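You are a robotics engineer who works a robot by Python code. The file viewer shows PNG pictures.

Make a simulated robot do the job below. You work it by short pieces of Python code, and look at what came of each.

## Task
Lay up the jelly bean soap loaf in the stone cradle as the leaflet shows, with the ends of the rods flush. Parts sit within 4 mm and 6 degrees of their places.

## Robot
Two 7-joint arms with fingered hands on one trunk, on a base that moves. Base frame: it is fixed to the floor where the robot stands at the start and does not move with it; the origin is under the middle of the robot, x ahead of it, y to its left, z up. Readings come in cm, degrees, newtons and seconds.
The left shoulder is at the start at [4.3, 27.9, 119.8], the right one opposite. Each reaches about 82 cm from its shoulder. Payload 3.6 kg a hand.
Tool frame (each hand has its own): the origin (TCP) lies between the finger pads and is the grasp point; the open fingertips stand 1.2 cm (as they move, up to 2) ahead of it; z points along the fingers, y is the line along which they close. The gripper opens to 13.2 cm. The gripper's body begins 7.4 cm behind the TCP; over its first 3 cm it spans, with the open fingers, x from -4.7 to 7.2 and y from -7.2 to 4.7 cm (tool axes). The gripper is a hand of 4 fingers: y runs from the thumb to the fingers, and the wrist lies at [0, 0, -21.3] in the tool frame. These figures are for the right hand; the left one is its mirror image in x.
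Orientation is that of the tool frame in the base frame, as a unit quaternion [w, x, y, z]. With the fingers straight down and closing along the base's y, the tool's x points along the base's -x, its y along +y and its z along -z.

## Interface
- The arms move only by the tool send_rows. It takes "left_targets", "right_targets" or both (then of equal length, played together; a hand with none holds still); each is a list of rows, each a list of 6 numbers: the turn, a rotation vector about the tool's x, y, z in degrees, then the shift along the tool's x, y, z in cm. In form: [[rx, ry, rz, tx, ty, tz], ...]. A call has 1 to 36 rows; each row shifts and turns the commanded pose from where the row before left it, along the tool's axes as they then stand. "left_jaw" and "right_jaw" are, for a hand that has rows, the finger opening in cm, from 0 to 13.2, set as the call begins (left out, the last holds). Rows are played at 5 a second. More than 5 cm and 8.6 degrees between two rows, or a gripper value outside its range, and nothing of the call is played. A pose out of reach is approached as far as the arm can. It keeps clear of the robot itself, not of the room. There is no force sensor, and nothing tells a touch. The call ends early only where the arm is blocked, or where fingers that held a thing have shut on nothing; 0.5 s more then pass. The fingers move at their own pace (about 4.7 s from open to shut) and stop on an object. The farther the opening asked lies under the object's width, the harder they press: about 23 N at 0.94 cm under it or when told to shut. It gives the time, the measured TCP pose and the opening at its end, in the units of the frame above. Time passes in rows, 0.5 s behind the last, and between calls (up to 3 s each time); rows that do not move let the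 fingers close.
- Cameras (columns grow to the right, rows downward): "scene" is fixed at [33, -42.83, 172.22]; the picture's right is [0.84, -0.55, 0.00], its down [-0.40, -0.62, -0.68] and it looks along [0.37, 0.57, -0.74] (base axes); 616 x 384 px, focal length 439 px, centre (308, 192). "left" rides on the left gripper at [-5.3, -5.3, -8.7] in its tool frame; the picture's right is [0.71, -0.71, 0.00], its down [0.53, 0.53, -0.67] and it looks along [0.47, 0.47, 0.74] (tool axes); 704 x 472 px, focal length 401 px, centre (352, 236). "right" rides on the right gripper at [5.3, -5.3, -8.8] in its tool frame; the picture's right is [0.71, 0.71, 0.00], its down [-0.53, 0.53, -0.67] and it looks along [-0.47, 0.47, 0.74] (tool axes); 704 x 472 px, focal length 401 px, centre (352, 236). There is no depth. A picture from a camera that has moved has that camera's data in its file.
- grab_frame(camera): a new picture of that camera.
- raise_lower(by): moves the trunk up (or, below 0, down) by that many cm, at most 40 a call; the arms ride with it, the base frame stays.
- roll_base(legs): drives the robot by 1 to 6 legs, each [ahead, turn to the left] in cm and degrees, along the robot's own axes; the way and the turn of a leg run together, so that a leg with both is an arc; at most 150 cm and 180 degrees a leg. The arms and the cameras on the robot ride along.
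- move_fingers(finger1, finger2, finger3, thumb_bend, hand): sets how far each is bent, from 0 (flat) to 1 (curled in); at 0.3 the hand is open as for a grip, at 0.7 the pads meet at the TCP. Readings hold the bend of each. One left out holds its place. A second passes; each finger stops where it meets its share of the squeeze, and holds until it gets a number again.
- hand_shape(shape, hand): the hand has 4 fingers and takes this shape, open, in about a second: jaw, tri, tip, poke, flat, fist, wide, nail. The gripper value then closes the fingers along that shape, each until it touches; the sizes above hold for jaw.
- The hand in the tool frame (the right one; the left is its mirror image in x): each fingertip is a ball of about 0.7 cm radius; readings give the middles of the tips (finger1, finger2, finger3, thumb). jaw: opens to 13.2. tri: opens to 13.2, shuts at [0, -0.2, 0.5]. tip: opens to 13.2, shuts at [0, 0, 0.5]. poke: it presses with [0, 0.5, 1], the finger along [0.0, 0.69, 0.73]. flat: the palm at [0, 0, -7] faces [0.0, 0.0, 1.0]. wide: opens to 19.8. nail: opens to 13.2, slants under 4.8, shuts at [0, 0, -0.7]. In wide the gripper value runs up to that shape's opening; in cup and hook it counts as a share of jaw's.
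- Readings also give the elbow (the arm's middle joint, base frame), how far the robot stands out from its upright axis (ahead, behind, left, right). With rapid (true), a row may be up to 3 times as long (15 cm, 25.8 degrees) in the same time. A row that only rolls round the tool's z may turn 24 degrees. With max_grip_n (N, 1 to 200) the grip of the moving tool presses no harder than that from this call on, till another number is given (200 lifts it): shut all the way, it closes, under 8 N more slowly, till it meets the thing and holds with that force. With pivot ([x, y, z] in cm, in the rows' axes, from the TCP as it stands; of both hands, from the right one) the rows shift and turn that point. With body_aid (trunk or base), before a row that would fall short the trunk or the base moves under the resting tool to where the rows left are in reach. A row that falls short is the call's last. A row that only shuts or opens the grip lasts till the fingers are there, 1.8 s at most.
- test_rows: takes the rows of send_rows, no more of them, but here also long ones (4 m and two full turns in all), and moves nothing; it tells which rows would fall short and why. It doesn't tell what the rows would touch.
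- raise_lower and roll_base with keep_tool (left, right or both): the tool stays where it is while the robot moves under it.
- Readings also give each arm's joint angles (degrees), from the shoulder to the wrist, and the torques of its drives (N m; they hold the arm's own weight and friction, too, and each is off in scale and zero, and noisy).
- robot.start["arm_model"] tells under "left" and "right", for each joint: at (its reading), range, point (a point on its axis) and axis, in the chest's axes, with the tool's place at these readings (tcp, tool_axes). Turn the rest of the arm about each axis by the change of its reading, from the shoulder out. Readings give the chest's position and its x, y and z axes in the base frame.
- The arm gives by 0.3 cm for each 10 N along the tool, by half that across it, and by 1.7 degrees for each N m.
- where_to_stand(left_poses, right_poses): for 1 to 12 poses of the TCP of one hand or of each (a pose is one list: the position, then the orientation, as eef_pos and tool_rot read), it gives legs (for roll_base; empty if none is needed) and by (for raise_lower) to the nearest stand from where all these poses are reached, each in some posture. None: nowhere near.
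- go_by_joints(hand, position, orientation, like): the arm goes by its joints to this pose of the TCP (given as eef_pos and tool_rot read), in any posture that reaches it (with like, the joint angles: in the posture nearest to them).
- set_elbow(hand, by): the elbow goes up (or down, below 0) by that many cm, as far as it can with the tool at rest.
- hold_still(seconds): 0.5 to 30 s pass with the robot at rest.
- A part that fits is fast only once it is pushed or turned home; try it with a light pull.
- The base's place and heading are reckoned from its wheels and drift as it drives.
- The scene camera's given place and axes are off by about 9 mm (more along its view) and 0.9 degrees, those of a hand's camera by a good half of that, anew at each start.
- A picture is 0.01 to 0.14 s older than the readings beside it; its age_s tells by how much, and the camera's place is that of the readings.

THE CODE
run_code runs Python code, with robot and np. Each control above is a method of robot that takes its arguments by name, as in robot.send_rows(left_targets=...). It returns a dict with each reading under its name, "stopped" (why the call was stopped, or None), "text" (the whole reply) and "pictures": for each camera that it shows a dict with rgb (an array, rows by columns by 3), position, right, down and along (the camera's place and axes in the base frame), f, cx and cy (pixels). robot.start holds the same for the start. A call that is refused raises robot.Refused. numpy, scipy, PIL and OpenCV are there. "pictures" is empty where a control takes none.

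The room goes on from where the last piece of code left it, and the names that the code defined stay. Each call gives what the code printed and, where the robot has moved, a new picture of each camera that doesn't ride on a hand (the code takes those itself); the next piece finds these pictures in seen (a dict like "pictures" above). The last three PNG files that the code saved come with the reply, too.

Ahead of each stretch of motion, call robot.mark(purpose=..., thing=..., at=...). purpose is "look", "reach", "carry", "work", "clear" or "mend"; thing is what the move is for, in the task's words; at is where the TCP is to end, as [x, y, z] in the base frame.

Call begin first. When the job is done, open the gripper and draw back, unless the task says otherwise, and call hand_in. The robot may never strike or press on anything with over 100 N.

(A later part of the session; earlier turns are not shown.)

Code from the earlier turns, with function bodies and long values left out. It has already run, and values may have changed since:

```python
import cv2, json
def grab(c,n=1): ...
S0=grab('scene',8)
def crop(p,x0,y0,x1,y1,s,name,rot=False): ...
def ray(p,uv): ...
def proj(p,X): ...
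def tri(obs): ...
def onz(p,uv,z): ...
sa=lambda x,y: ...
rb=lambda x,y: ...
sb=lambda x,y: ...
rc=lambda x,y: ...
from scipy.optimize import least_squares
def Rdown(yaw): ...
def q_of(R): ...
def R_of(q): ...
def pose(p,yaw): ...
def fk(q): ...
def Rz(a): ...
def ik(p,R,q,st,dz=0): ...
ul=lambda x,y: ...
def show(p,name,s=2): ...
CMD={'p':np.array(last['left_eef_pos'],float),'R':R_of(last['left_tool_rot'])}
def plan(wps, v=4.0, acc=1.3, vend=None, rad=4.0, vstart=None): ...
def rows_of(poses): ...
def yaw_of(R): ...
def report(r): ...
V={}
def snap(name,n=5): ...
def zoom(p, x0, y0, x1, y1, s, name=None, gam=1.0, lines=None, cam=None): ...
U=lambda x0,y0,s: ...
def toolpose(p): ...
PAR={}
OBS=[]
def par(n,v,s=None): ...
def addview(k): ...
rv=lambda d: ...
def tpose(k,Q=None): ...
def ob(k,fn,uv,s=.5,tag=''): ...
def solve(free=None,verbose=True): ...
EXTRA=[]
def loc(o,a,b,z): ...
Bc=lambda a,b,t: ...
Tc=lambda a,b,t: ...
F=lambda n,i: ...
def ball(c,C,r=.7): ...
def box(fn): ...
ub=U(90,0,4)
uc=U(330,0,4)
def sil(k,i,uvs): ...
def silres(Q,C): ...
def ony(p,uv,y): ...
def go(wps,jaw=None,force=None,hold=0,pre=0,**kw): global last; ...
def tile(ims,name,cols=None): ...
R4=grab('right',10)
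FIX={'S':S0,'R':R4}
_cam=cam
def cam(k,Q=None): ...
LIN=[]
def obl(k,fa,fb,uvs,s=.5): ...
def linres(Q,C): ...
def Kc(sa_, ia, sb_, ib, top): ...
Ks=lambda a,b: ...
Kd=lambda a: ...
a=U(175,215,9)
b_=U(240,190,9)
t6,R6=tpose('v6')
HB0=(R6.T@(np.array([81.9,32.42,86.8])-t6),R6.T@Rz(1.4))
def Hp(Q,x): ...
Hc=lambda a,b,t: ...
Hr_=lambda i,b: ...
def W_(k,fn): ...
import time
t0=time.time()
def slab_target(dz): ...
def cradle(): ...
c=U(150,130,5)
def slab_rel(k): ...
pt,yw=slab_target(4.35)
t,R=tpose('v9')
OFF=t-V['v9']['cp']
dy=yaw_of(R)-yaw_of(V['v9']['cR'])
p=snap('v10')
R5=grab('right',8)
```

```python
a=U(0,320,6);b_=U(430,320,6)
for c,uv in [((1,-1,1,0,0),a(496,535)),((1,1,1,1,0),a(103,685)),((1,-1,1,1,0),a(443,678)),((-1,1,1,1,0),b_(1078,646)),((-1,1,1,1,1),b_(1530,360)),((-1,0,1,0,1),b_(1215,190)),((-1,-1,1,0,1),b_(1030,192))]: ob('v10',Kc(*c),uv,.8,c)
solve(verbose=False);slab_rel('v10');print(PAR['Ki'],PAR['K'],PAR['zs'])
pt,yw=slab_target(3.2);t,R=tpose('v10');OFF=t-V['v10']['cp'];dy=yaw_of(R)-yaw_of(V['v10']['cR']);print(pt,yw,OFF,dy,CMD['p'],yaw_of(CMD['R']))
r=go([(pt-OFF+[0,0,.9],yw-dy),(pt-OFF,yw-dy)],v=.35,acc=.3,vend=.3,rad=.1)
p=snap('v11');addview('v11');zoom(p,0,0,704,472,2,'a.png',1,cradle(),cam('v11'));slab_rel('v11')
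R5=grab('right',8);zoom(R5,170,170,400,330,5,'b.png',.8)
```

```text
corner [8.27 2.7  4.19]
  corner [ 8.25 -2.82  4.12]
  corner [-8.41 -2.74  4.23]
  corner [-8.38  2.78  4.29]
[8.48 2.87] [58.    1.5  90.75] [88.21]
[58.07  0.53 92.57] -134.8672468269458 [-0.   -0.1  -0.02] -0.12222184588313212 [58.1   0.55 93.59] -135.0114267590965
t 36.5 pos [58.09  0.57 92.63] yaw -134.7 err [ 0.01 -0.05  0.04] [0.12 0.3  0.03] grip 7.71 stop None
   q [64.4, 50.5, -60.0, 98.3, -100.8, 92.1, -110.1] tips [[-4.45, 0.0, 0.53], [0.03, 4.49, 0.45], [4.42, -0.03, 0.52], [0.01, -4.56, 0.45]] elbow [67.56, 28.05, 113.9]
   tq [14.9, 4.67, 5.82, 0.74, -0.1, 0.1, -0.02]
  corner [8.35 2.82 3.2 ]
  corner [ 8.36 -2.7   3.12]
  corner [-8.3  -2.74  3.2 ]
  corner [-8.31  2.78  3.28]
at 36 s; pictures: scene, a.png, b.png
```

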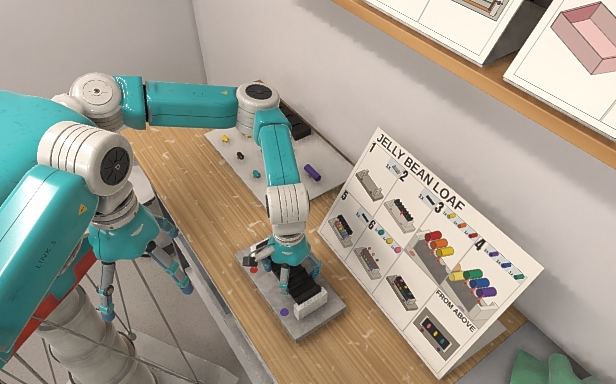

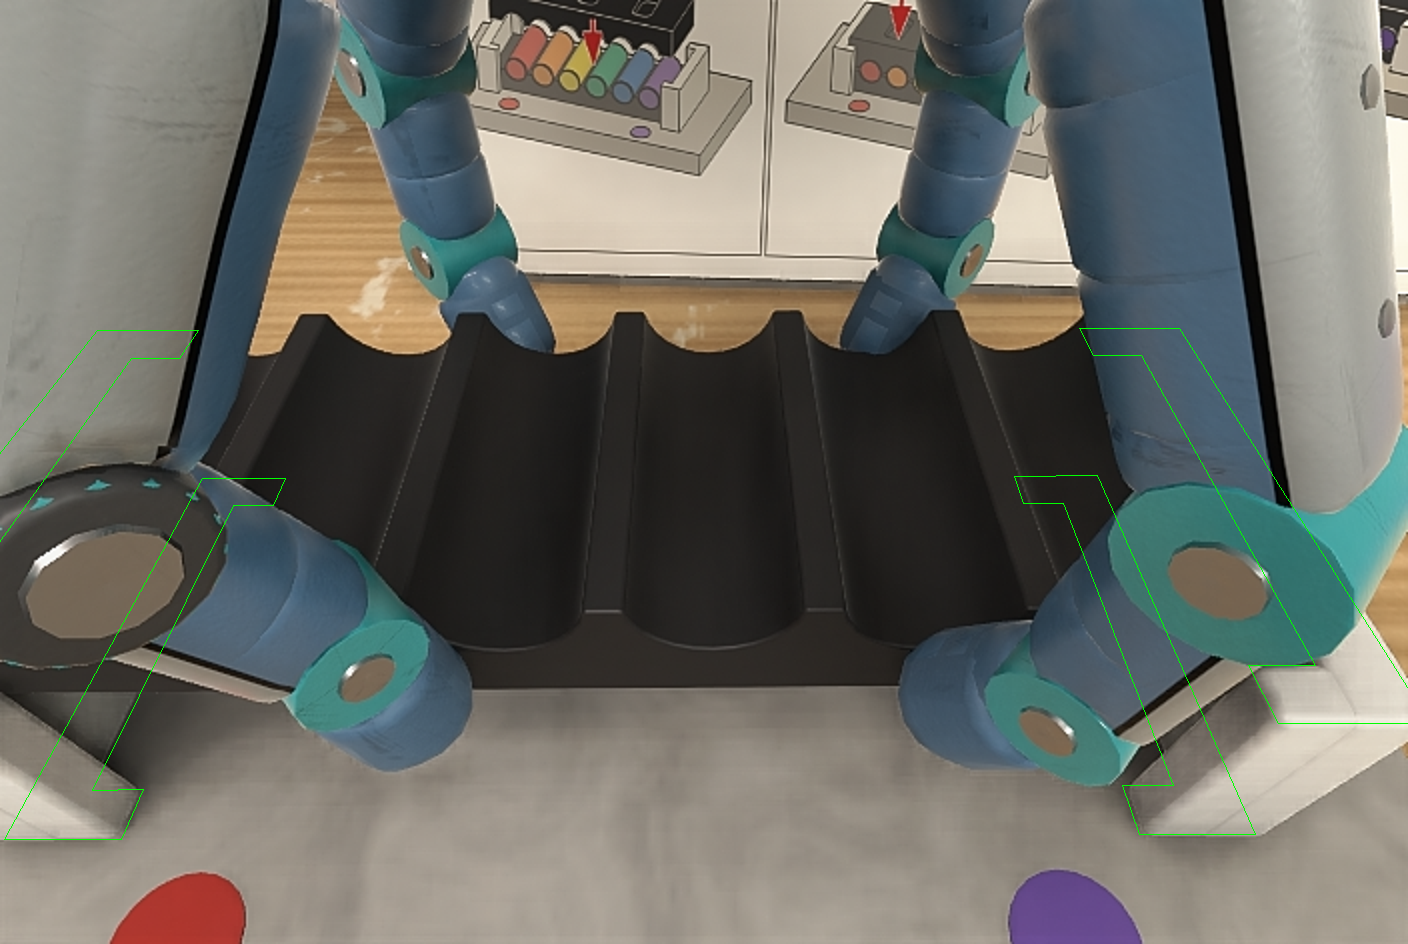

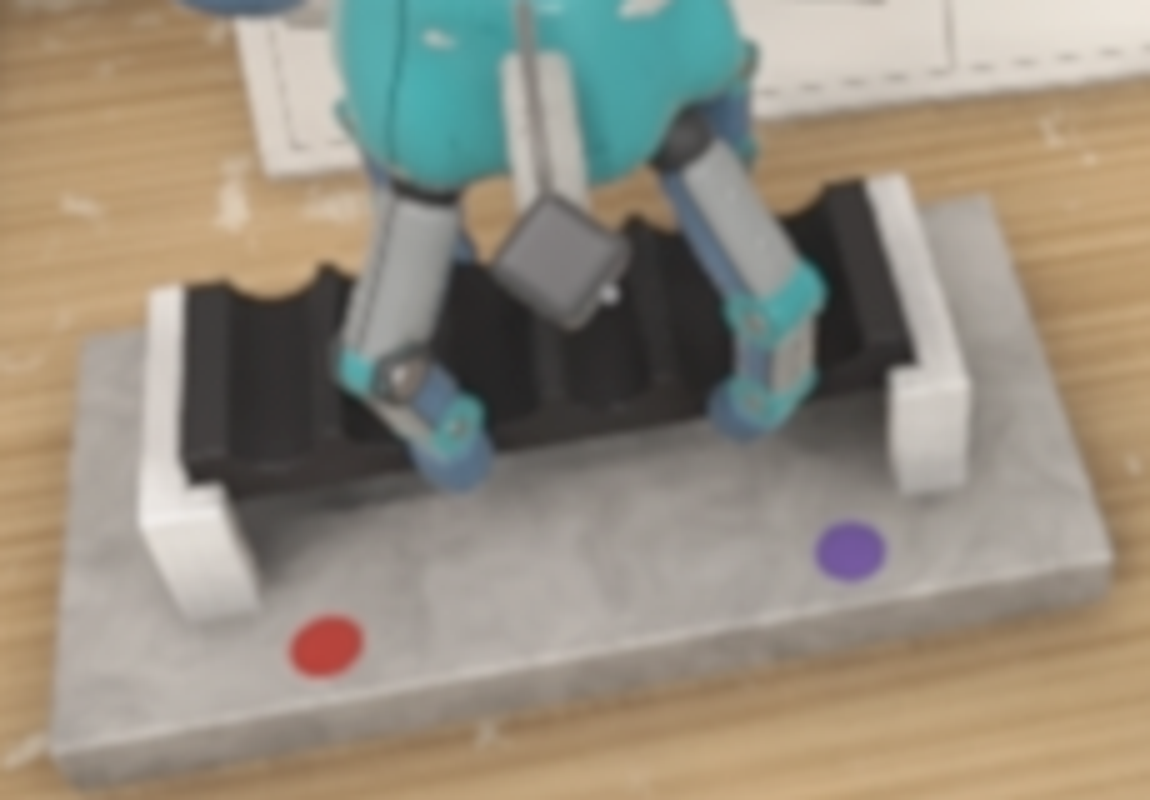

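```python
r=go([(CMD['p']+[0,0,-3.25],CMD['R'])],v=.8,acc=.4,vend=.15)
p=snap('v12');addview('v12');zoom(p,0,0,704,472,2,'a.png',1,cradle(),cam('v12'));slab_rel('v12')
```

```text
t 38.6 pos [58.04  0.53 89.46] yaw -134.6 err [-0.04 -0.09  0.12] [0.21 0.09 0.13] grip 7.71 stop None
   q [62.2, 49.1, -61.9, 96.8, -103.8, 89.3, -110.6] tips [[-4.45, 0.0, 0.53], [0.03, 4.49, 0.45], [4.42, -0.03, 0.52], [0.01, -4.56, 0.45]] elbow [67.22, 28.12, 112.06]
   tq [12.95, 4.14, 4.67, 1.44, 0.03, -0.25, -0.02]
  corner [8.35 2.83 0.07]
  corner [ 8.37 -2.69  0.01]
  corner [-8.28 -2.76  0.07]
  corner [-8.31  2.76  0.13]
at 39 s; pictures: scene, a.png
```

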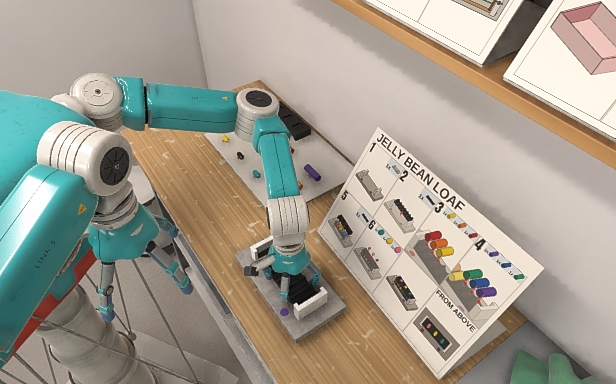

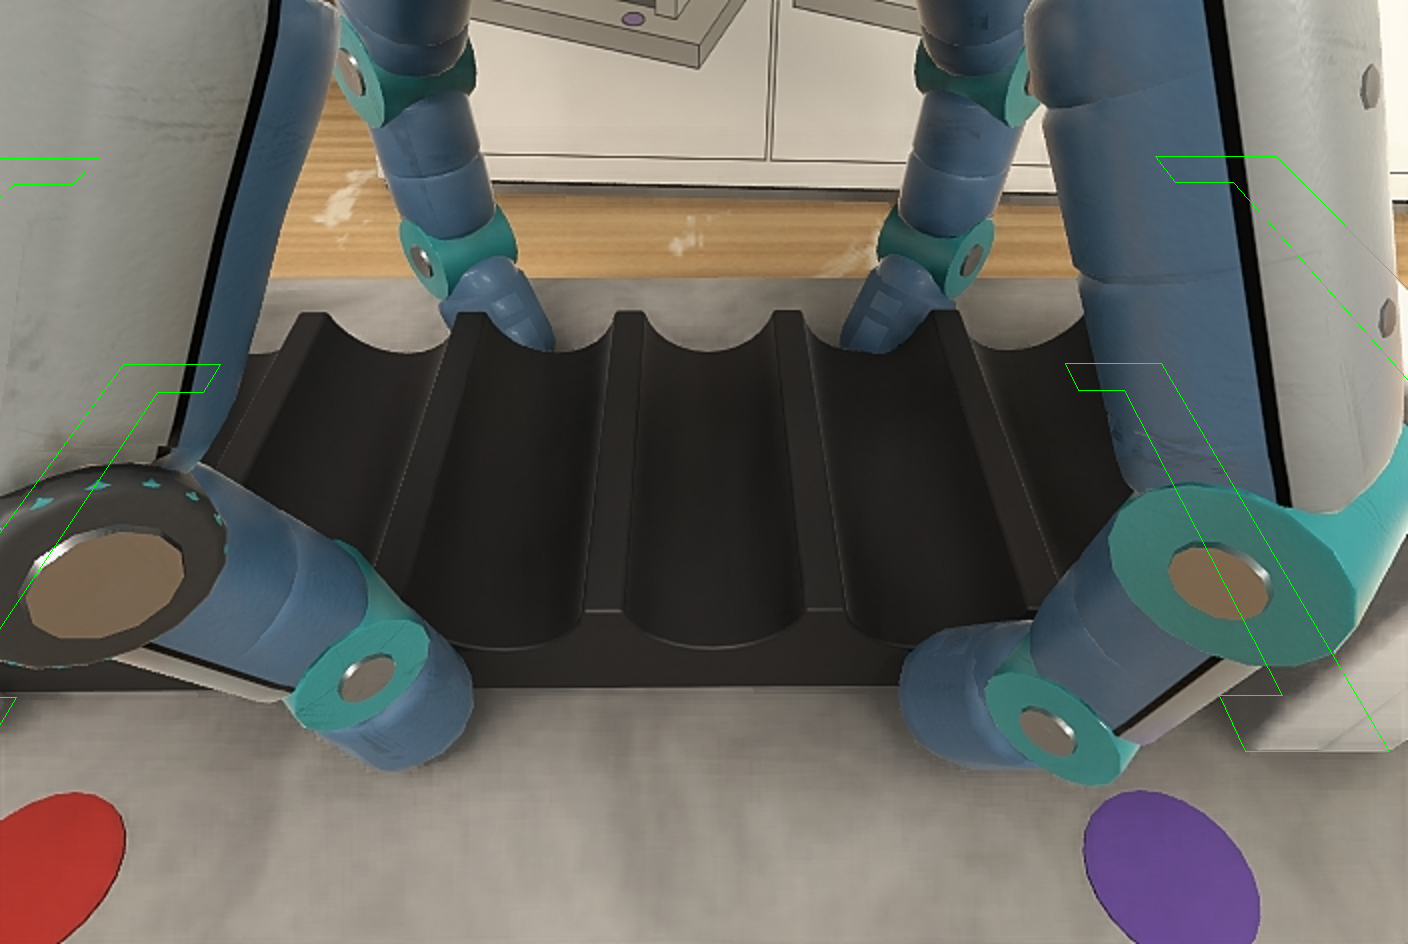

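```python
robot.mark(purpose='clear',thing='grooved base slab',at=[58,1,98])
p0=CMD['p'].copy()
r=go([(p0+[0,0,9],CMD['R']),((57,6,101),-110)],jaw=9.2,pre=3,v=3,acc=1,vstart=.5,rad=3)
p=snap('v13');addview('v13');zoom(p,0,0,704,472,2,'a.png',.8,cradle(),cam('v13'))
robot.mark(purpose='reach',thing='red rod',at=[81.4,39,88.5])
r=robot.hand_shape(shape='tip',hand='left');last=r;report(r);print(r['left_bend'])
p=snap('v14');addview('v14');zoom(p,0,0,704,472,2,'b.png',.8)
R5=grab('right',8);zoom(R5,150,60,420,330,4,'c.png',.8)
```

```text
t 42.7 pos [ 57.09   5.96 101.04] yaw -110.0 err [ 0.09 -0.04  0.04] [-0.32  0.06  0.05] grip 9.35 stop None
   q [67.6, 60.6, -53.0, 113.1, -90.7, 99.1, -78.3] tips [[-5.33, -0.06, 0.58], [0.0, 5.31, 0.48], [5.36, 0.03, 0.55], [-0.01, -5.31, 0.44]] elbow [69.39, 31.56, 117.82]
   tq [12.15, 5.24, 5.58, 0.19, 0.1, 0.05, 0.02]
t 43.6 pos [ 57.11   5.95 101.03] yaw -110.0 err [ 0.11 -0.05  0.03] [-0.32  0.06  0.05] grip 13.09 stop None
   q [67.6, 60.6, -53.0, 113.0, -90.7, 99.2, -78.4] tips [[-9.45, 0.03, -0.69], [0.01, 7.29, 0.55], [9.17, 0.05, -0.64], [0.06, -7.18, 0.6]] elbow [69.43, 31.65, 117.69]
[0.07, 0.3, 0.09, 0.31]
at 44 s; pictures: scene, a.png, b.png, c.png
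```

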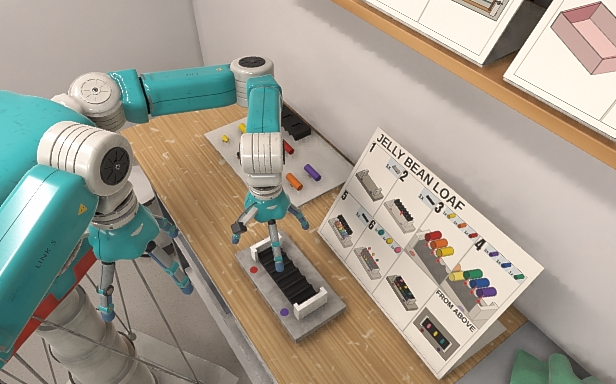

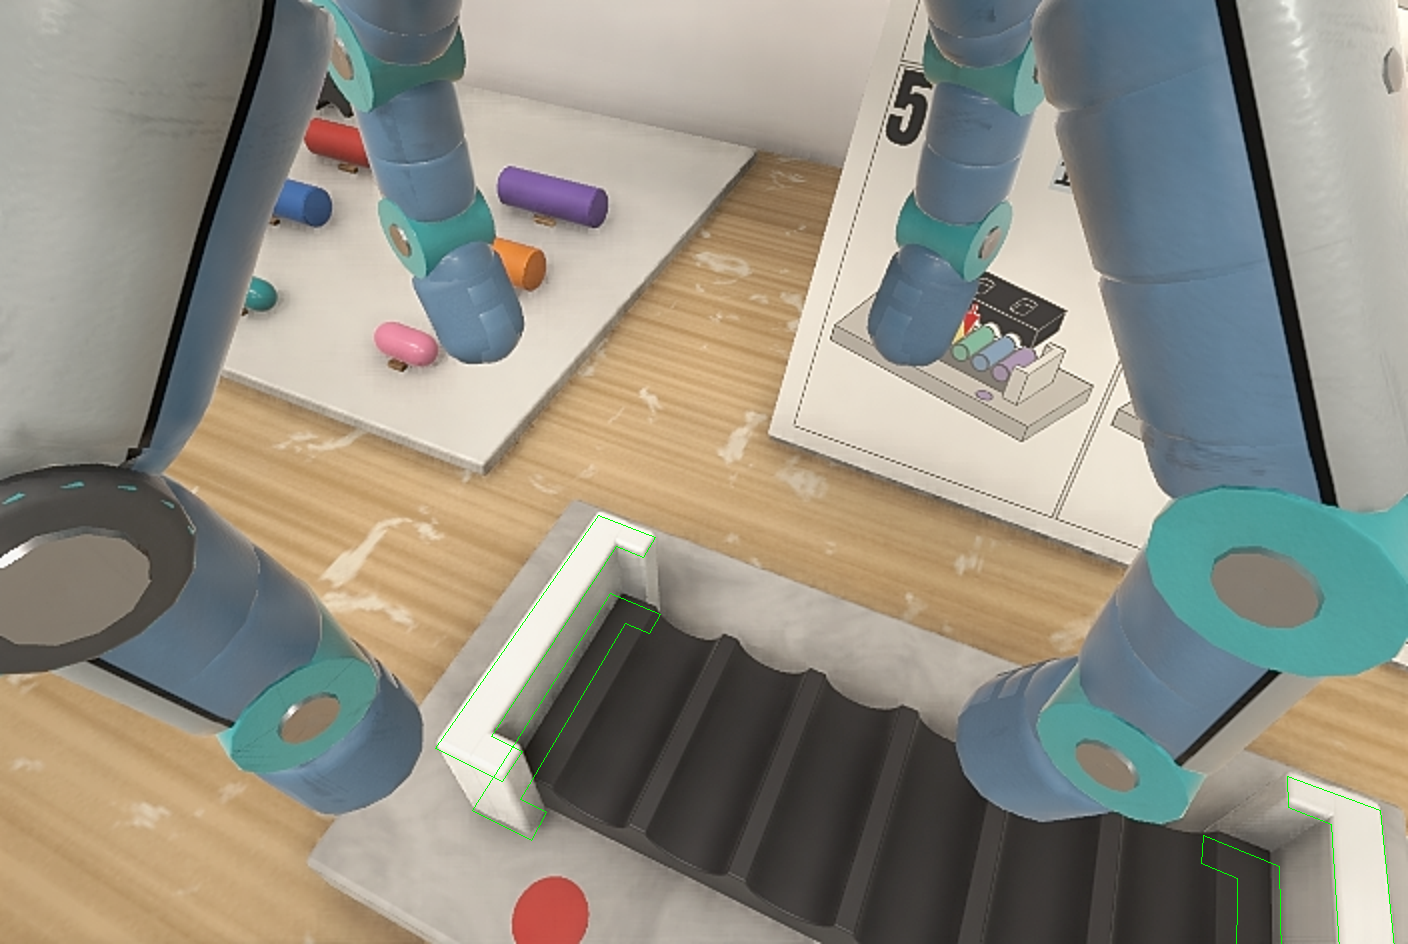

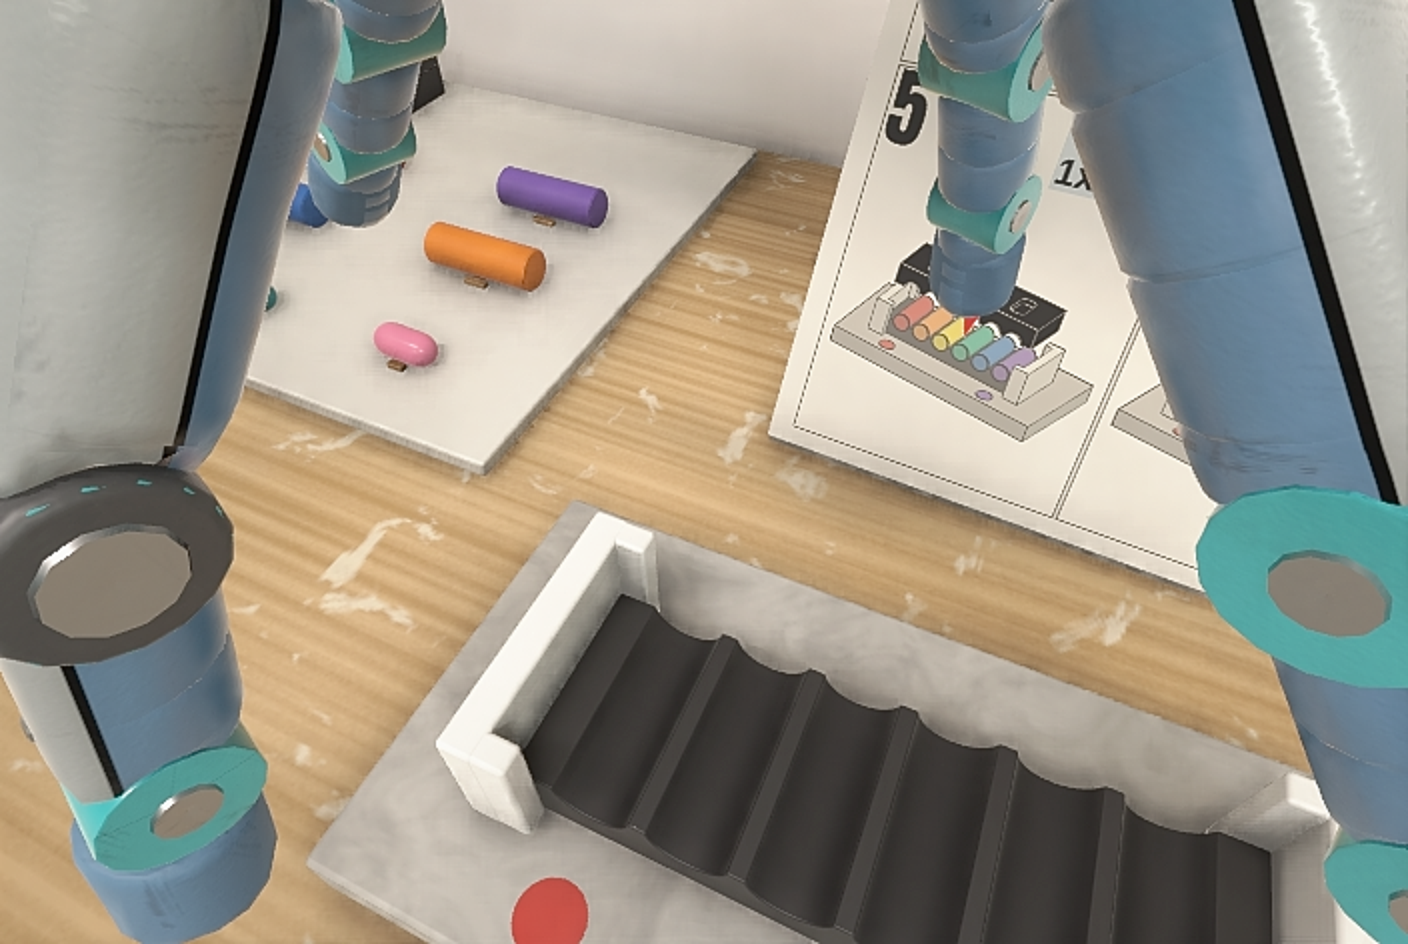

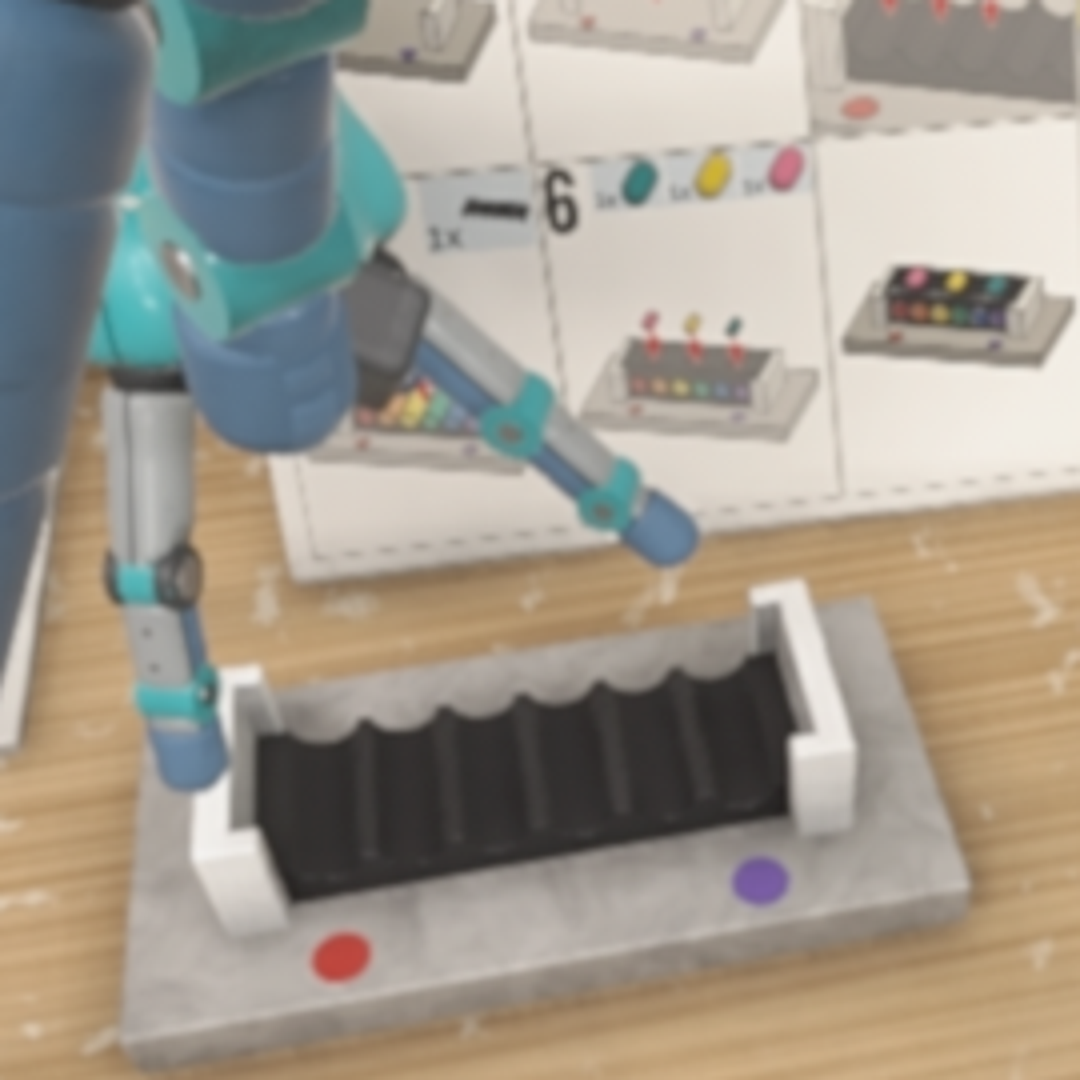

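```python
par('B2',[58,1.5,90.8])
G=lambda i,b:(lambda Q:loc(Q['B2'],i*Q['pitch'][0],b*Q['LW'][1]/2,Q['zs'][0]+Q['h'][0]))
for i,b,xy in [(2,-1,(729,636)),(1,-1,(819,671)),(0,-1,(912,708)),(-1,-1,(1010,748)),(-2,-1,(1115,790)),(2,1,(638,830)),(1,1,(738,878)),(0,1,(844,930))]: ob('v13',G(i,b),ul(*xy),.8,('G',i,b))
for c,xy in [((1,1,-1,1,1),(596,510)),((1,-1,-1,1,1),(654,532)),((1,1,1,1,1),(436,742)),((-1,-1,-1,1,1),(1286,772)),((-1,1,-1,1,1),(1379,805)),((1,0,1,0,1),(492,732))]: ob('v13',Kc(*c),ul(*xy),.8,c)
ob('v13',Ks(1,1),ul(307,862),.8);ob('v13',Ks(1,-1),ul(577,500),.8);ob('v13',Kd(1),ul(550,916),.8);ob('v13',lambda Q:Q['e_blue'],ul(318,208),.8)
ob('v12',Kd(-1),ul(1168,878),1.5,'dot')
par('matNR',[65,18.5]);par('matFR',[92,18.7]);par('matNL',[64.5,57])
M=lambda n:(lambda Q:np.r_[Q[n],Q['zm']])
ob('v13',M('matNR'),ul(483,466),.8,'m');ob('v0',M('matNR'),ul(646,840),.8,'m');ob('v13',M('matFR'),ul(756,149),.8,'m');ob('v0',M('matNL'),ul(560,304),.8,'m')
ob('S',M('matNR'),sa(718,1155),.5,'m');ob('S',M('matNL'),sa(80,402),.5,'m')
solve()
for k,xy in [('v2',uc(700,505)),('v2',uc(980,1125)),('v1',ul(1194,942)),('v1',ul(968,338)),('v2',uc(486,24))]: print('wall',onz(cam(k),xy,PAR['zm'][0]-.4))
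from scipy.spatial import ConvexHull
HUE={'red':(0,8,120),'orange':(12,5,165),'yellow':(26,6,150),'green':(77,8,110),'blue':(108,6,145),'purple':(132,12,80),'pink':(170,9,60),'teal':(88,7,110)}
def mask_of(p,col):
    h=cv2.cvtColor(p['rgb'],cv2.COLOR_RGB2HSV).astype(int);c,w,s=HUE[col]
    m=(np.abs((h[...,0]-c+90)%180-90)<=w)&(h[...,1]>=s)&(h[...,2]>25)
    return cv2.morphologyEx(m.astype(np.uint8),cv2.MORPH_OPEN,np.ones((3,3),np.uint8))
TH=np.linspace(0,2*np.pi,40,endpoint=False)
def rodpts(c,ax,L=5.5,r=.9):
    u=np.cross(ax,[0,0,1.]);u/=np.linalg.norm(u);v=np.cross(ax,u);ring=np.outer(np.cos(TH),u)+np.outer(np.sin(TH),v)
    return np.vstack([c+s*ax*l+ring*rr for s in(1,-1) for l,rr in((L/2,r-.05),(L/2-.05,r))])
def hull(C,X):
    uv=proj(C,X);return uv,ConvexHull(uv)
def contour(p,col,C,X,grow=14):
    uv,h=hull(C,X);roi=np.zeros(p['rgb'].shape[:2],np.uint8);cv2.fillConvexPoly(roi,uv[h.vertices].astype(np.int32),1)
    m=mask_of(p,col)&cv2.dilate(roi,np.ones((2*grow+1,)*2,np.uint8))
    m=cv2.resize(m,None,fx=4,fy=4,interpolation=cv2.INTER_NEAREST)
    cs,_=cv2.findContours(m,cv2.RETR_EXTERNAL,cv2.CHAIN_APPROX_NONE);c=(max(cs,key=cv2.contourArea)[::4,0]+.5)/4
    return c[(c[:,0]>2)&(c[:,0]<702)&(c[:,1]>2)&(c[:,1]<470)]
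def fitshape(col,views,model,x0,sig):
    x0=np.array(x0,float);sig=np.array(sig,float);x=x0.copy()
    for fs in (4,1):
        cs=[(C,contour(p,col,C,model(x))) for p,C in views]
        def f(x):
            o=[]
            for C,c in cs:
                e=hull(C,model(x))[1].equations;d=(c@e[:,:2].T+e[:,2]).max(1)
                o.append(np.sign(d)*fs*np.sqrt(np.log1p((d/fs)**2))*np.sqrt(40/len(c)))
            return np.concatenate(o+[(x-x0)/sig])
        s=least_squares(f,x,diff_step=None,x_scale=np.minimum(sig,1));x=s.x
    return x,np.median(np.abs(s.fun))
def outline(C,X):
    uv,h=hull(C,X);return X[np.r_[h.vertices,h.vertices[0]]]
axof=lambda y,p=0:np.array([np.cos(np.radians(y))*np.cos(np.radians(p)),np.sin(np.radians(y))*np.cos(np.radians(p)),np.sin(np.radians(p))])
ROD={}
for col,xy,ks in [('red',(81.4,39),['v0','v1','v2','v3']),('orange',(75.5,26),['v0','v1','v14']),('yellow',(75.2,52),['v0','v1']),('green',(81.2,52),['v0','v1','v2','v7']),('blue',(75.4,39),['v0','v1','v2']),('purple',(81.5,26),['v0','v1','v3','v13'])]:
    x,e=fitshape(col,[(V[k],cam(k)) for k in ks],lambda x:rodpts(x[:3],axof(x[3]),x[4],x[5]),[*xy,87.8,90.7,5.5,.9],[1,1,.15,3,.2,.1]);ROD[col]=x;print(col,x,round(e,2))
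```

```text
rms 0.5716488364305379
mt [-0.19  0.05  0.45] +- [0.03 0.03 0.04]
mr [-0.05 -0.07 -0.24] +- [0.06 0.06 0.07]
zm [86.85] +- [0.06]
B [81.78 32.58  0.67] +- [0.03 0.05 0.1 ]
T [88.2  48.69 90.63] +- [0.04 0.08 0.12]
LW [16.7   5.54] +- [0.04 0.02]
h [1.78 2.34] +- [0.02 0.02]
e_green [81.26 49.17 87.83] +- [0.04 0.13 0.09]
e_yellow [75.26 49.17 87.76] +- [0.05 0.18 0.16]
e_blue [75.41 36.13 87.76] +- [0.04 0.06 0.08]
tabFL [93.86 76.01 85.83] +- [0.19 0.66 0.28]
sw [0.71] +- [0.02]
s0 [ 6.89 -1.31] +- [0.03 0.04]
s1 [ 6.15 -1.2 ] +- [0.03 0.04]
e_red [81.41 36.21 87.74] +- [0.03 0.1  0.13]
ct_S [-0.71 -0.44 -0.9 ] +- [0.35 0.25 0.44]
cr_S [ 0.17 -0.3  -1.19] +- [0.19 0.24 0.09]
ct_R [-0.28 -0.06  0.39] +- [0.15 0.16 0.15]
cr_R [ 0.3  -0.26  0.03] +- [0.15 0.21 0.15]
K [58.01  1.54 90.7 ] +- [0.05 0.03 0.08]
Ki [8.49 2.88] +- [0.03 0.02]
Kt [0.81 0.95 0.74] +- [0.01 0.01 0.01]
zs [88.21] +- [0.07]
hw [3.91] +- [0.02]
Ks [12.39  6.41] +- [0.04 0.03]
Kd [6.26 4.96] +- [0.03 0.03]
Ht [-0.04  0.03  0.08] +- [0.01 0.04 0.05]
Hr [-0.53 -0.32  0.48] +- [0.25 0.18 0.13]
pitch [2.5] +- [0.01]
B2 [58.01  1.51 91.06] +- [0.05 0.03 0.21]
matNR [65.12 18.75] +- [0.06 0.06]
matFR [92.72 19.17] +- [0.23 0.14]
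matNL [64.6  58.53] +- [0.11 0.2 ]
  out v8 (1, 0, 1, 1, 0) [-2.37 -0.  ]
wall [93.77 50.24 86.45]
wall [93.99 36.59 86.45]
wall [94.18 25.48 86.45]
wall [93.76 52.65 86.45]
wall [93.45 74.14 86.45]
red [81.36 38.93 87.83 90.54  5.49  0.95] 0.13
orange [75.54 25.87 87.84 90.42  5.52  0.92] 0.13
yellow [75.22 51.82 87.78 90.85  5.55  0.91] 0.13
green [81.19 51.86 87.81 91.1   5.64  0.85] 0.2
blue [75.3  38.89 87.94 90.63  5.44  0.74] 0.29
purple [81.51 25.98 87.84 90.72  5.5   0.95] 0.14
at 44 s; pictures: none, as the robot has not moved
```

```python
def fing(b2,bt=None):
    global last
    r=robot.move_fingers(finger2=float(b2),thumb_bend=float(b2 if bt is None else bt),hand='left');last=r;report(r);print('   bend',r['left_bend'],'tq',r['left_joint torques']);return r
r=robot.hand_shape(shape='wide',hand='left');last=r;report(r);print(r['left_bend'])
fing(.475)
r=go([((66,25,100),-55),((80.8,38.5,97),-1),((81.36,38.93,92.5),0.6)],force=8,v=4.3,acc=1.2,vend=.7,rad=8)
p=snap('r1');addview('r1');x=ROD['red'];zoom(p,0,0,704,472,2,'a.png',.8,[outline(cam('r1'),rodpts(x[:3],axof(x[3]),5.5,.95))],cam('r1'))
```

```text
t 44.5 pos [ 57.1    5.94 101.03] yaw -110.0 err [ 0.1  -0.06  0.03] [-0.32  0.06  0.05] grip 19.35 stop None
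   q [67.6, 60.6, -53.0, 113.0, -90.7, 99.1, -78.4] tips [[-10.22, 0.02, -1.5], [-0.06, 10.43, -1.67], [10.27, -0.01, -1.5], [-0.08, -10.27, -1.59]] elbow [69.43, 31.65, 117.69]
[0.0, 0.0, 0.0, 0.02]
t 45.8 pos [ 57.11   5.95 101.03] yaw -110.0 err [ 0.11 -0.05  0.03] [-0.32  0.06  0.05] grip 11.49 stop None
   q [67.6, 60.6, -53.0, 113.0, -90.7, 99.1, -78.4] tips [[-10.26, -0.07, -1.57], [0.0, 7.61, 0.39], [10.27, -0.01, -1.5], [0.08, -7.67, 0.44]] elbow [69.43, 31.65, 117.69]
   bend [0.0, 0.26, 0.0, 0.3] tq [12.46, 4.52, 5.49, 0.3, 0.06, -0.06, -0.04]
t 50.3 pos [81.35 38.9  92.54] yaw 0.6 err [-0.01 -0.03  0.04] [-0.    0.11 -0.03] grip 10.1 stop None
   q [26.8, 114.1, -60.8, 100.5, -68.6, 54.8, -39.4] tips [[-10.44, -0.06, -1.74], [0.07, 4.63, 0.6], [10.31, 0.01, -1.58], [0.0, -4.74, 0.69]] elbow [63.8, 56.01, 129.81]
   tq [4.95, 11.58, 4.09, -1.64, -0.04, -0.03, 0.0]
at 50 s; pictures: scene, a.png
```

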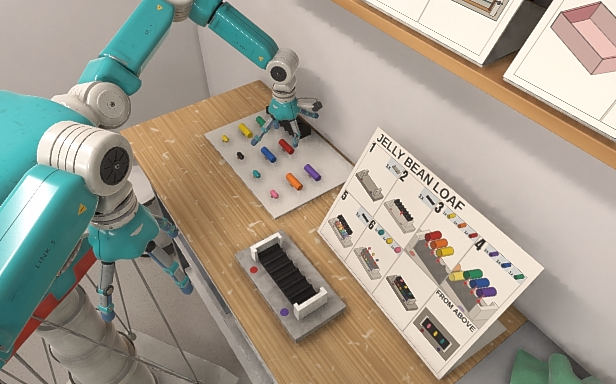

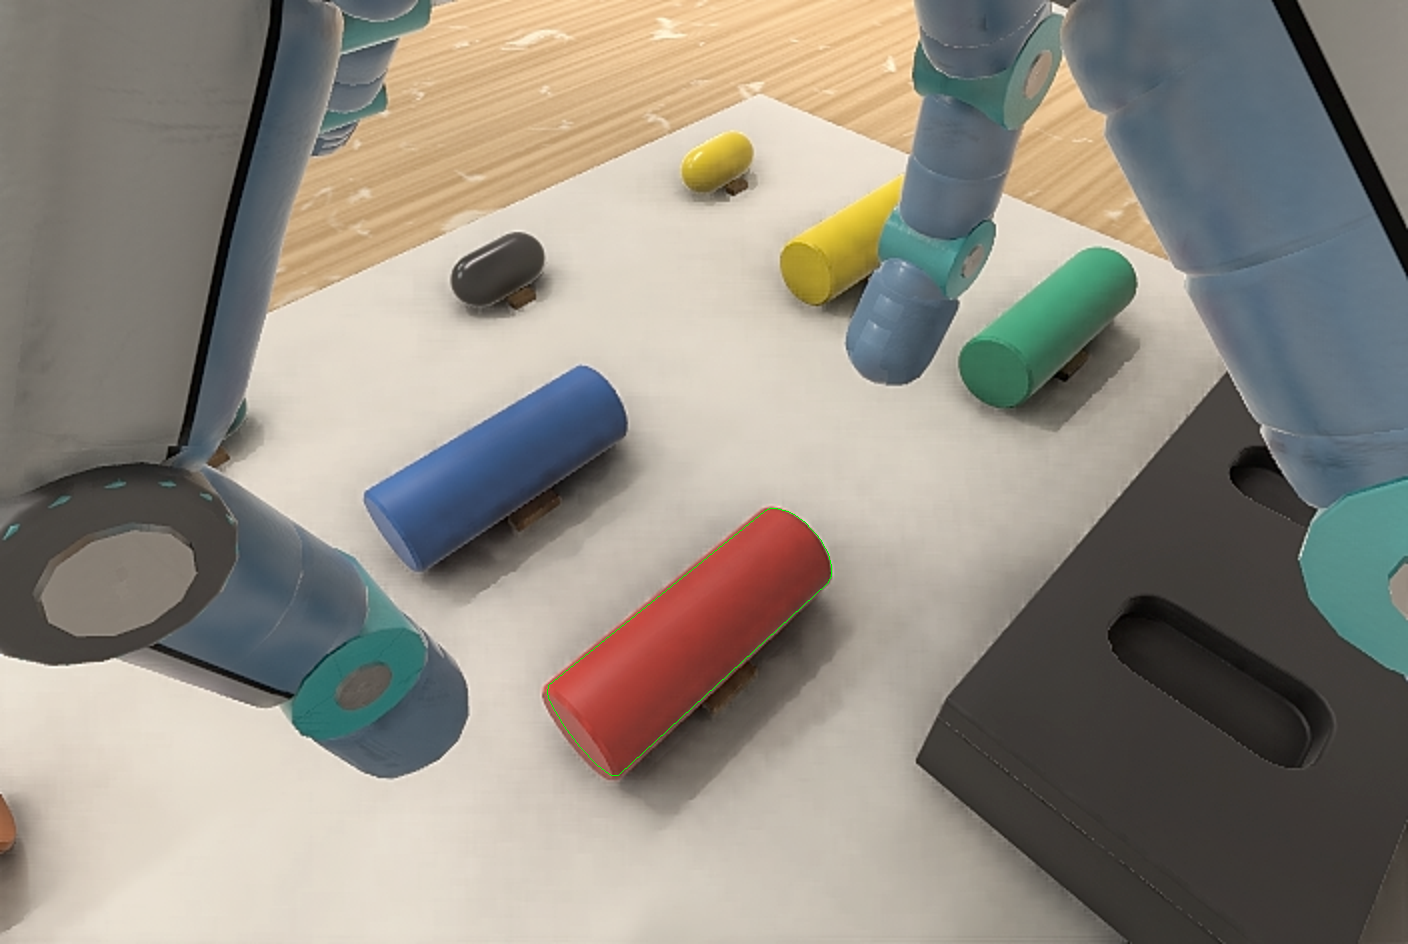

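```python
def rod_on_mat(col,ks):
    x0=ROD[col];x,e=fitshape(col,[(V[k],cam(k)) for k in ks],lambda x:rodpts(x[:3],axof(x[3]),5.52,.95),[*x0[:2],87.82,90.7],[1,1,.02,3]);print(col,x,round(e,2));return x
def rod_in_hand(col,p,z0=.9):
    x,e=fitshape(col,[(p,cam('tool'))],lambda x:rodpts(x[:3],axof(x[3],x[4]),5.52,.95),[0,0,z0,90,0],[.3,.3,.15,3,2]);print('in hand',x,round(e,2));return x
x=rod_on_mat('red',['r1'])
r=go([((x[0],x[1],88.62),0.6)],v=1.5,acc=.7,vend=.35)
fing(.6)
p=snap('r2');addview('r2');h=rod_in_hand('red',p);C=cam('tool');zoom(p,0,0,704,472,2,'a.png',.8,[outline(C,rodpts(h[:3],axof(h[3],h[4]),5.5,.95))],C)
```

```text
red [81.34 38.87 87.84 90.76] 0.15
t 51.8 pos [81.56 38.78 88.54] yaw 0.6 err [ 0.22 -0.09 -0.08] [-0.    0.11 -0.03] grip 10.02 stop None
   q [24.9, 109.2, -61.9, 98.6, -72.5, 51.5, -37.5] tips [[-10.44, -0.06, -1.74], [0.04, 4.39, 0.46], [10.31, 0.01, -1.58], [0.01, -4.53, 0.54]] elbow [65.11, 55.16, 127.08]
   tq [4.47, 11.55, 4.19, -1.62, -0.07, -0.09, 0.0]
t 53.1 pos [81.43 38.78 88.55] yaw 0.6 err [ 0.09 -0.09 -0.07] [-0.11 -0.   -0.03] grip 9.57 stop None
   q [24.9, 109.3, -61.9, 98.6, -72.5, 51.5, -37.5] tips [[-10.44, -0.06, -1.74], [0.11, 3.68, 0.61], [10.31, 0.01, -1.58], [-0.04, -2.87, 0.7]] elbow [65.11, 55.16, 127.08]
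   bend [0.0, 0.51, 0.0, 0.58] tq [4.88, 11.92, 4.09, -1.49, 0.01, 0.04, 0.02]
in hand [ 0.03  0.36  0.62 88.26  1.95] 0.09
at 53 s; pictures: scene, a.png
```

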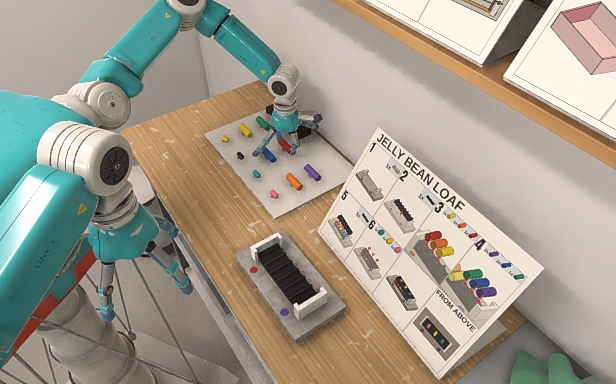

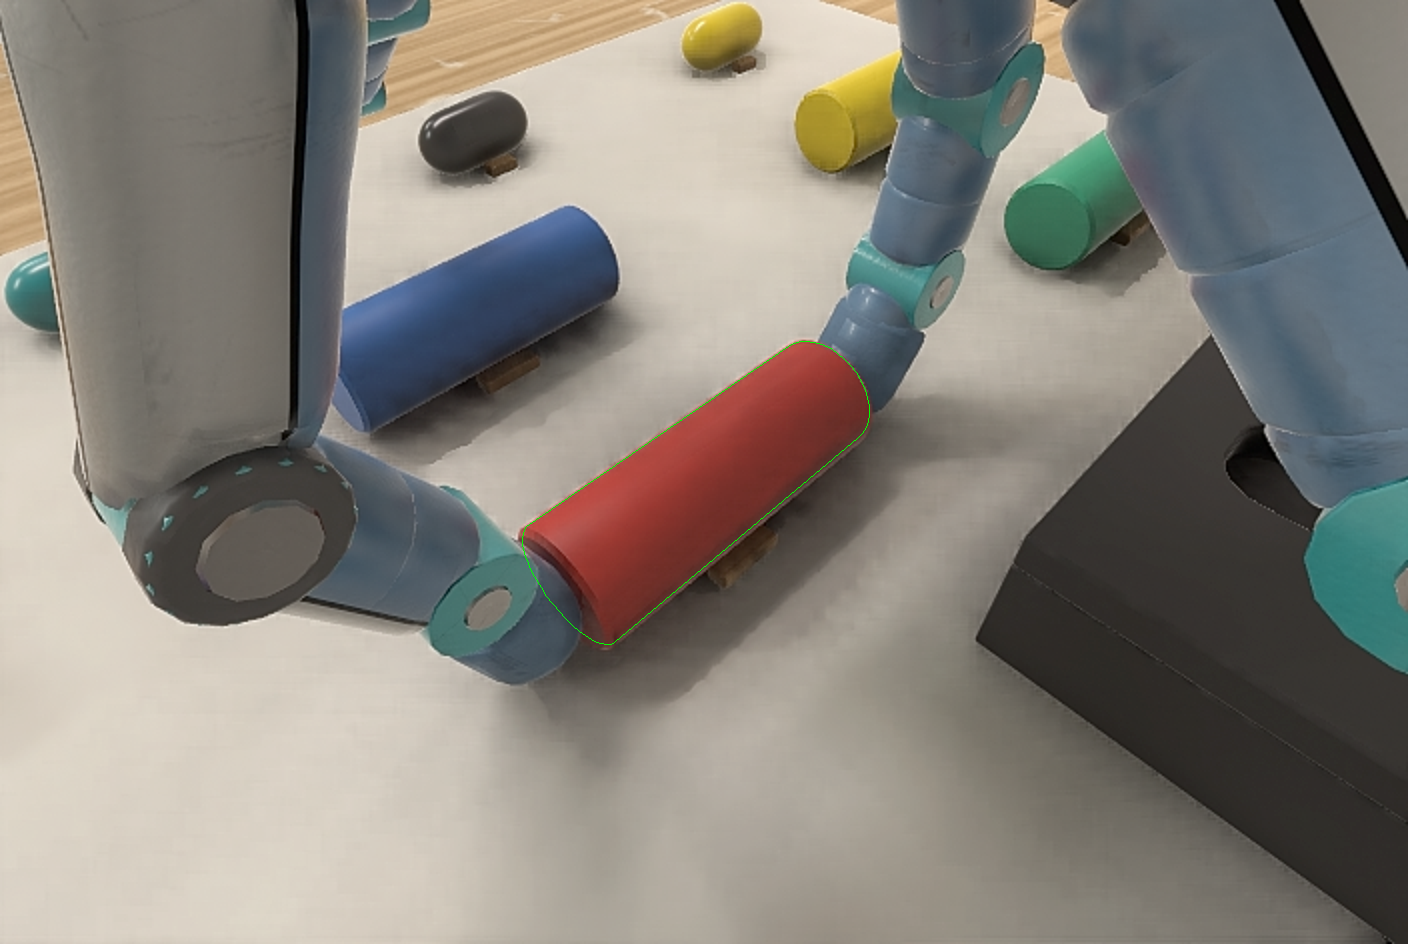

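```python
SLOT={'red':2.5,'orange':1.5,'yellow':.5,'green':-.5,'blue':-1.5,'purple':-2.5}
YG=90.85
def seat(col): return loc([*PAR['B2'][:2],YG],SLOT[col]*2.5,0,PAR['zs'][0]+1.95)
def slabwire():
    return [[loc(PAR['B2'],i*2.5+s*.25,b*2.76,PAR['zs'][0]+PAR['h'][0]) for s,b in((-1,-1),(1,-1),(1,1),(-1,1),(-1,-1))] for i in range(-2,3)]
def rod_target(col,h,dz):
    a=Rdown(0)@axof(h[3]);yaw=YG-90-np.degrees(np.arctan2(a[1],a[0]));return seat(col)+[0,0,dz]-Rdown(yaw)@h[:3],yaw
def rod_look(col,k,name='a.png',z0=.8):
    p=snap(k);addview(k);h=rod_in_hand(col,p,z0);t,R=tpose(k);C=cam(k)
    c=t+R@h[:3];a=R@axof(h[3],h[4]);print('rod - seat',c-seat(col),'yaw',round(np.degrees(np.arctan2(a[1],a[0]))-YG+90,1),'pitch',round(np.degrees(np.arcsin(a[2])),1))
    zoom(p,100,50,604,472,3,name,.65,[outline(C,rodpts(c,a,5.52,.95))]+slabwire(),C);return h
def carry_rod(col,h):
    pt,yw=rod_target(col,h,3.6);p0=CMD['p'].copy()
    robot.mark(purpose='carry',thing=col+' rod',at=[float(v) for v in pt-[0,0,3.6]])
    go([(np.r_[p0[:2],96],CMD['R']),((65,22,98),-55),(np.r_[pt[:2],98],yw),(pt,yw)],v=4,acc=1,vstart=.5,vend=.6,rad=5)
carry_rod('red',h)
h=rod_look('red','r3')
```

```text
t 57.9 pos [57.55  7.54 94.25] yaw -91.0 err [-0.   -0.2  -0.13] [ 0.16 -0.   -0.08] grip 9.33 stop None
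   q [58.8, 61.1, -55.4, 115.2, -98.6, 93.6, -60.8] tips [[-10.43, 0.02, -1.82], [-0.04, 4.21, 0.74], [10.47, 0.01, -1.73], [-0.01, -2.35, 0.38]] elbow [69.39, 33.74, 114.59]
   tq [11.37, 5.83, 5.3, 1.21, -0.01, -0.04, 0.0]
in hand [-0.13  0.65  0.35 89.74  2.95] 0.15
rod - seat [ 0.24 -0.39  3.78] yaw -1.5 pitch -3.0
at 58 s; pictures: scene, a.png
```

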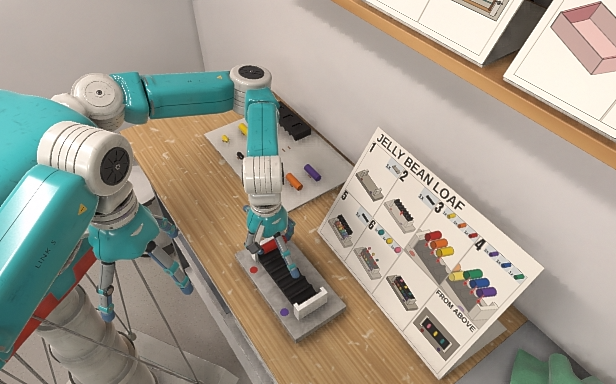

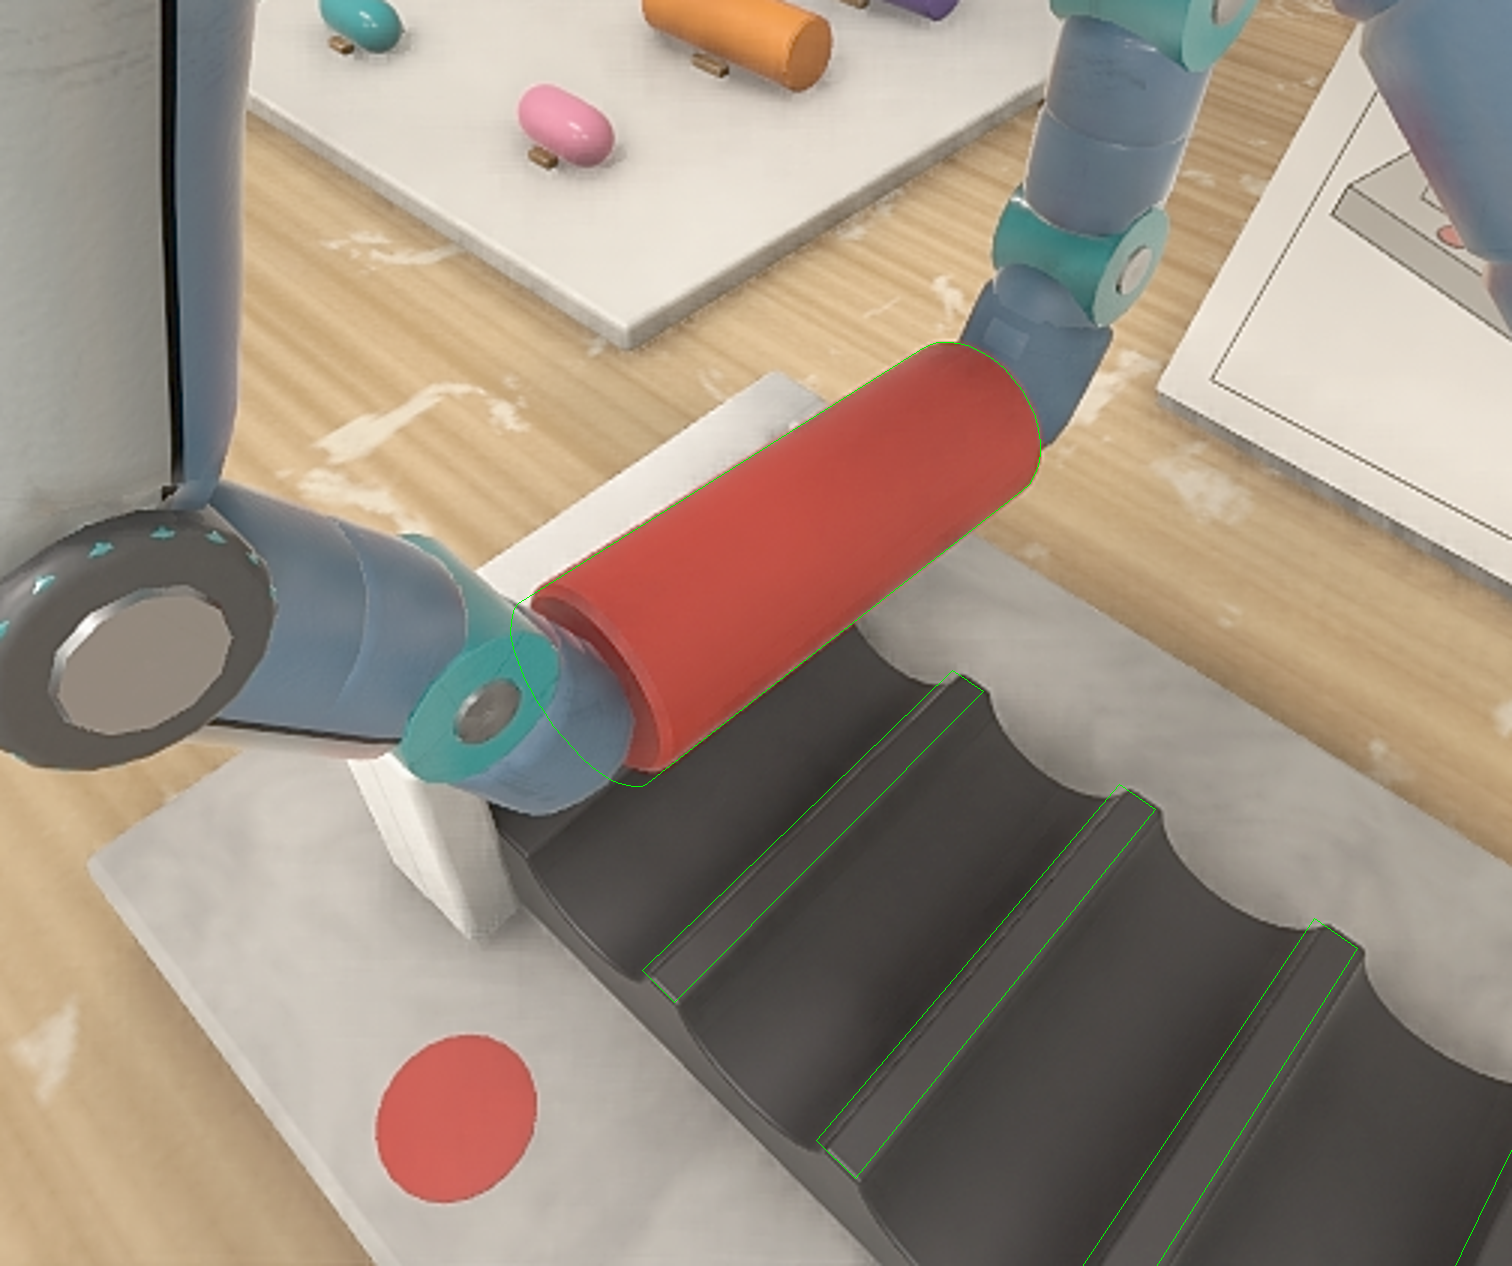

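```python
_contour=contour
def contour(p,col,C,X,grow=14):
    c=_contour(p,col,C,X,grow);T=cam('tool');o=T['position']
    d=T['along']+np.outer((c[:,0]-352)/400.6,T['right'])+np.outer((c[:,1]-236)/400.6,T['down']);d/=np.linalg.norm(d,axis=1)[:,None]
    keep=np.linalg.norm(np.cross(p['tips'][3]+[0,-.15,-.15]-o,d),axis=1)>.9
    return c[keep]
def rod_in_hand(col,p,z0=.7):
    y0=(p['tips'][1,1]+p['tips'][3,1])/2
    x,e=fitshape(col,[(p,cam('tool'))],lambda x:rodpts(x[:3],axof(x[3],x[4]),5.52,.95),[0,y0,z0,90,0],[.2,.15,.2,3,3]);print('in hand',x,round(e,2),'y by tips',round(y0,2));return x
h=rod_look('red','r3',z0=.6)
```

```text
in hand [-0.14  0.79  0.34 87.5   6.47] 0.09 y by tips 0.93
rod - seat [ 0.38 -0.4   3.79] yaw 0.8 pitch -6.5
at 58 s; pictures: a.png
```

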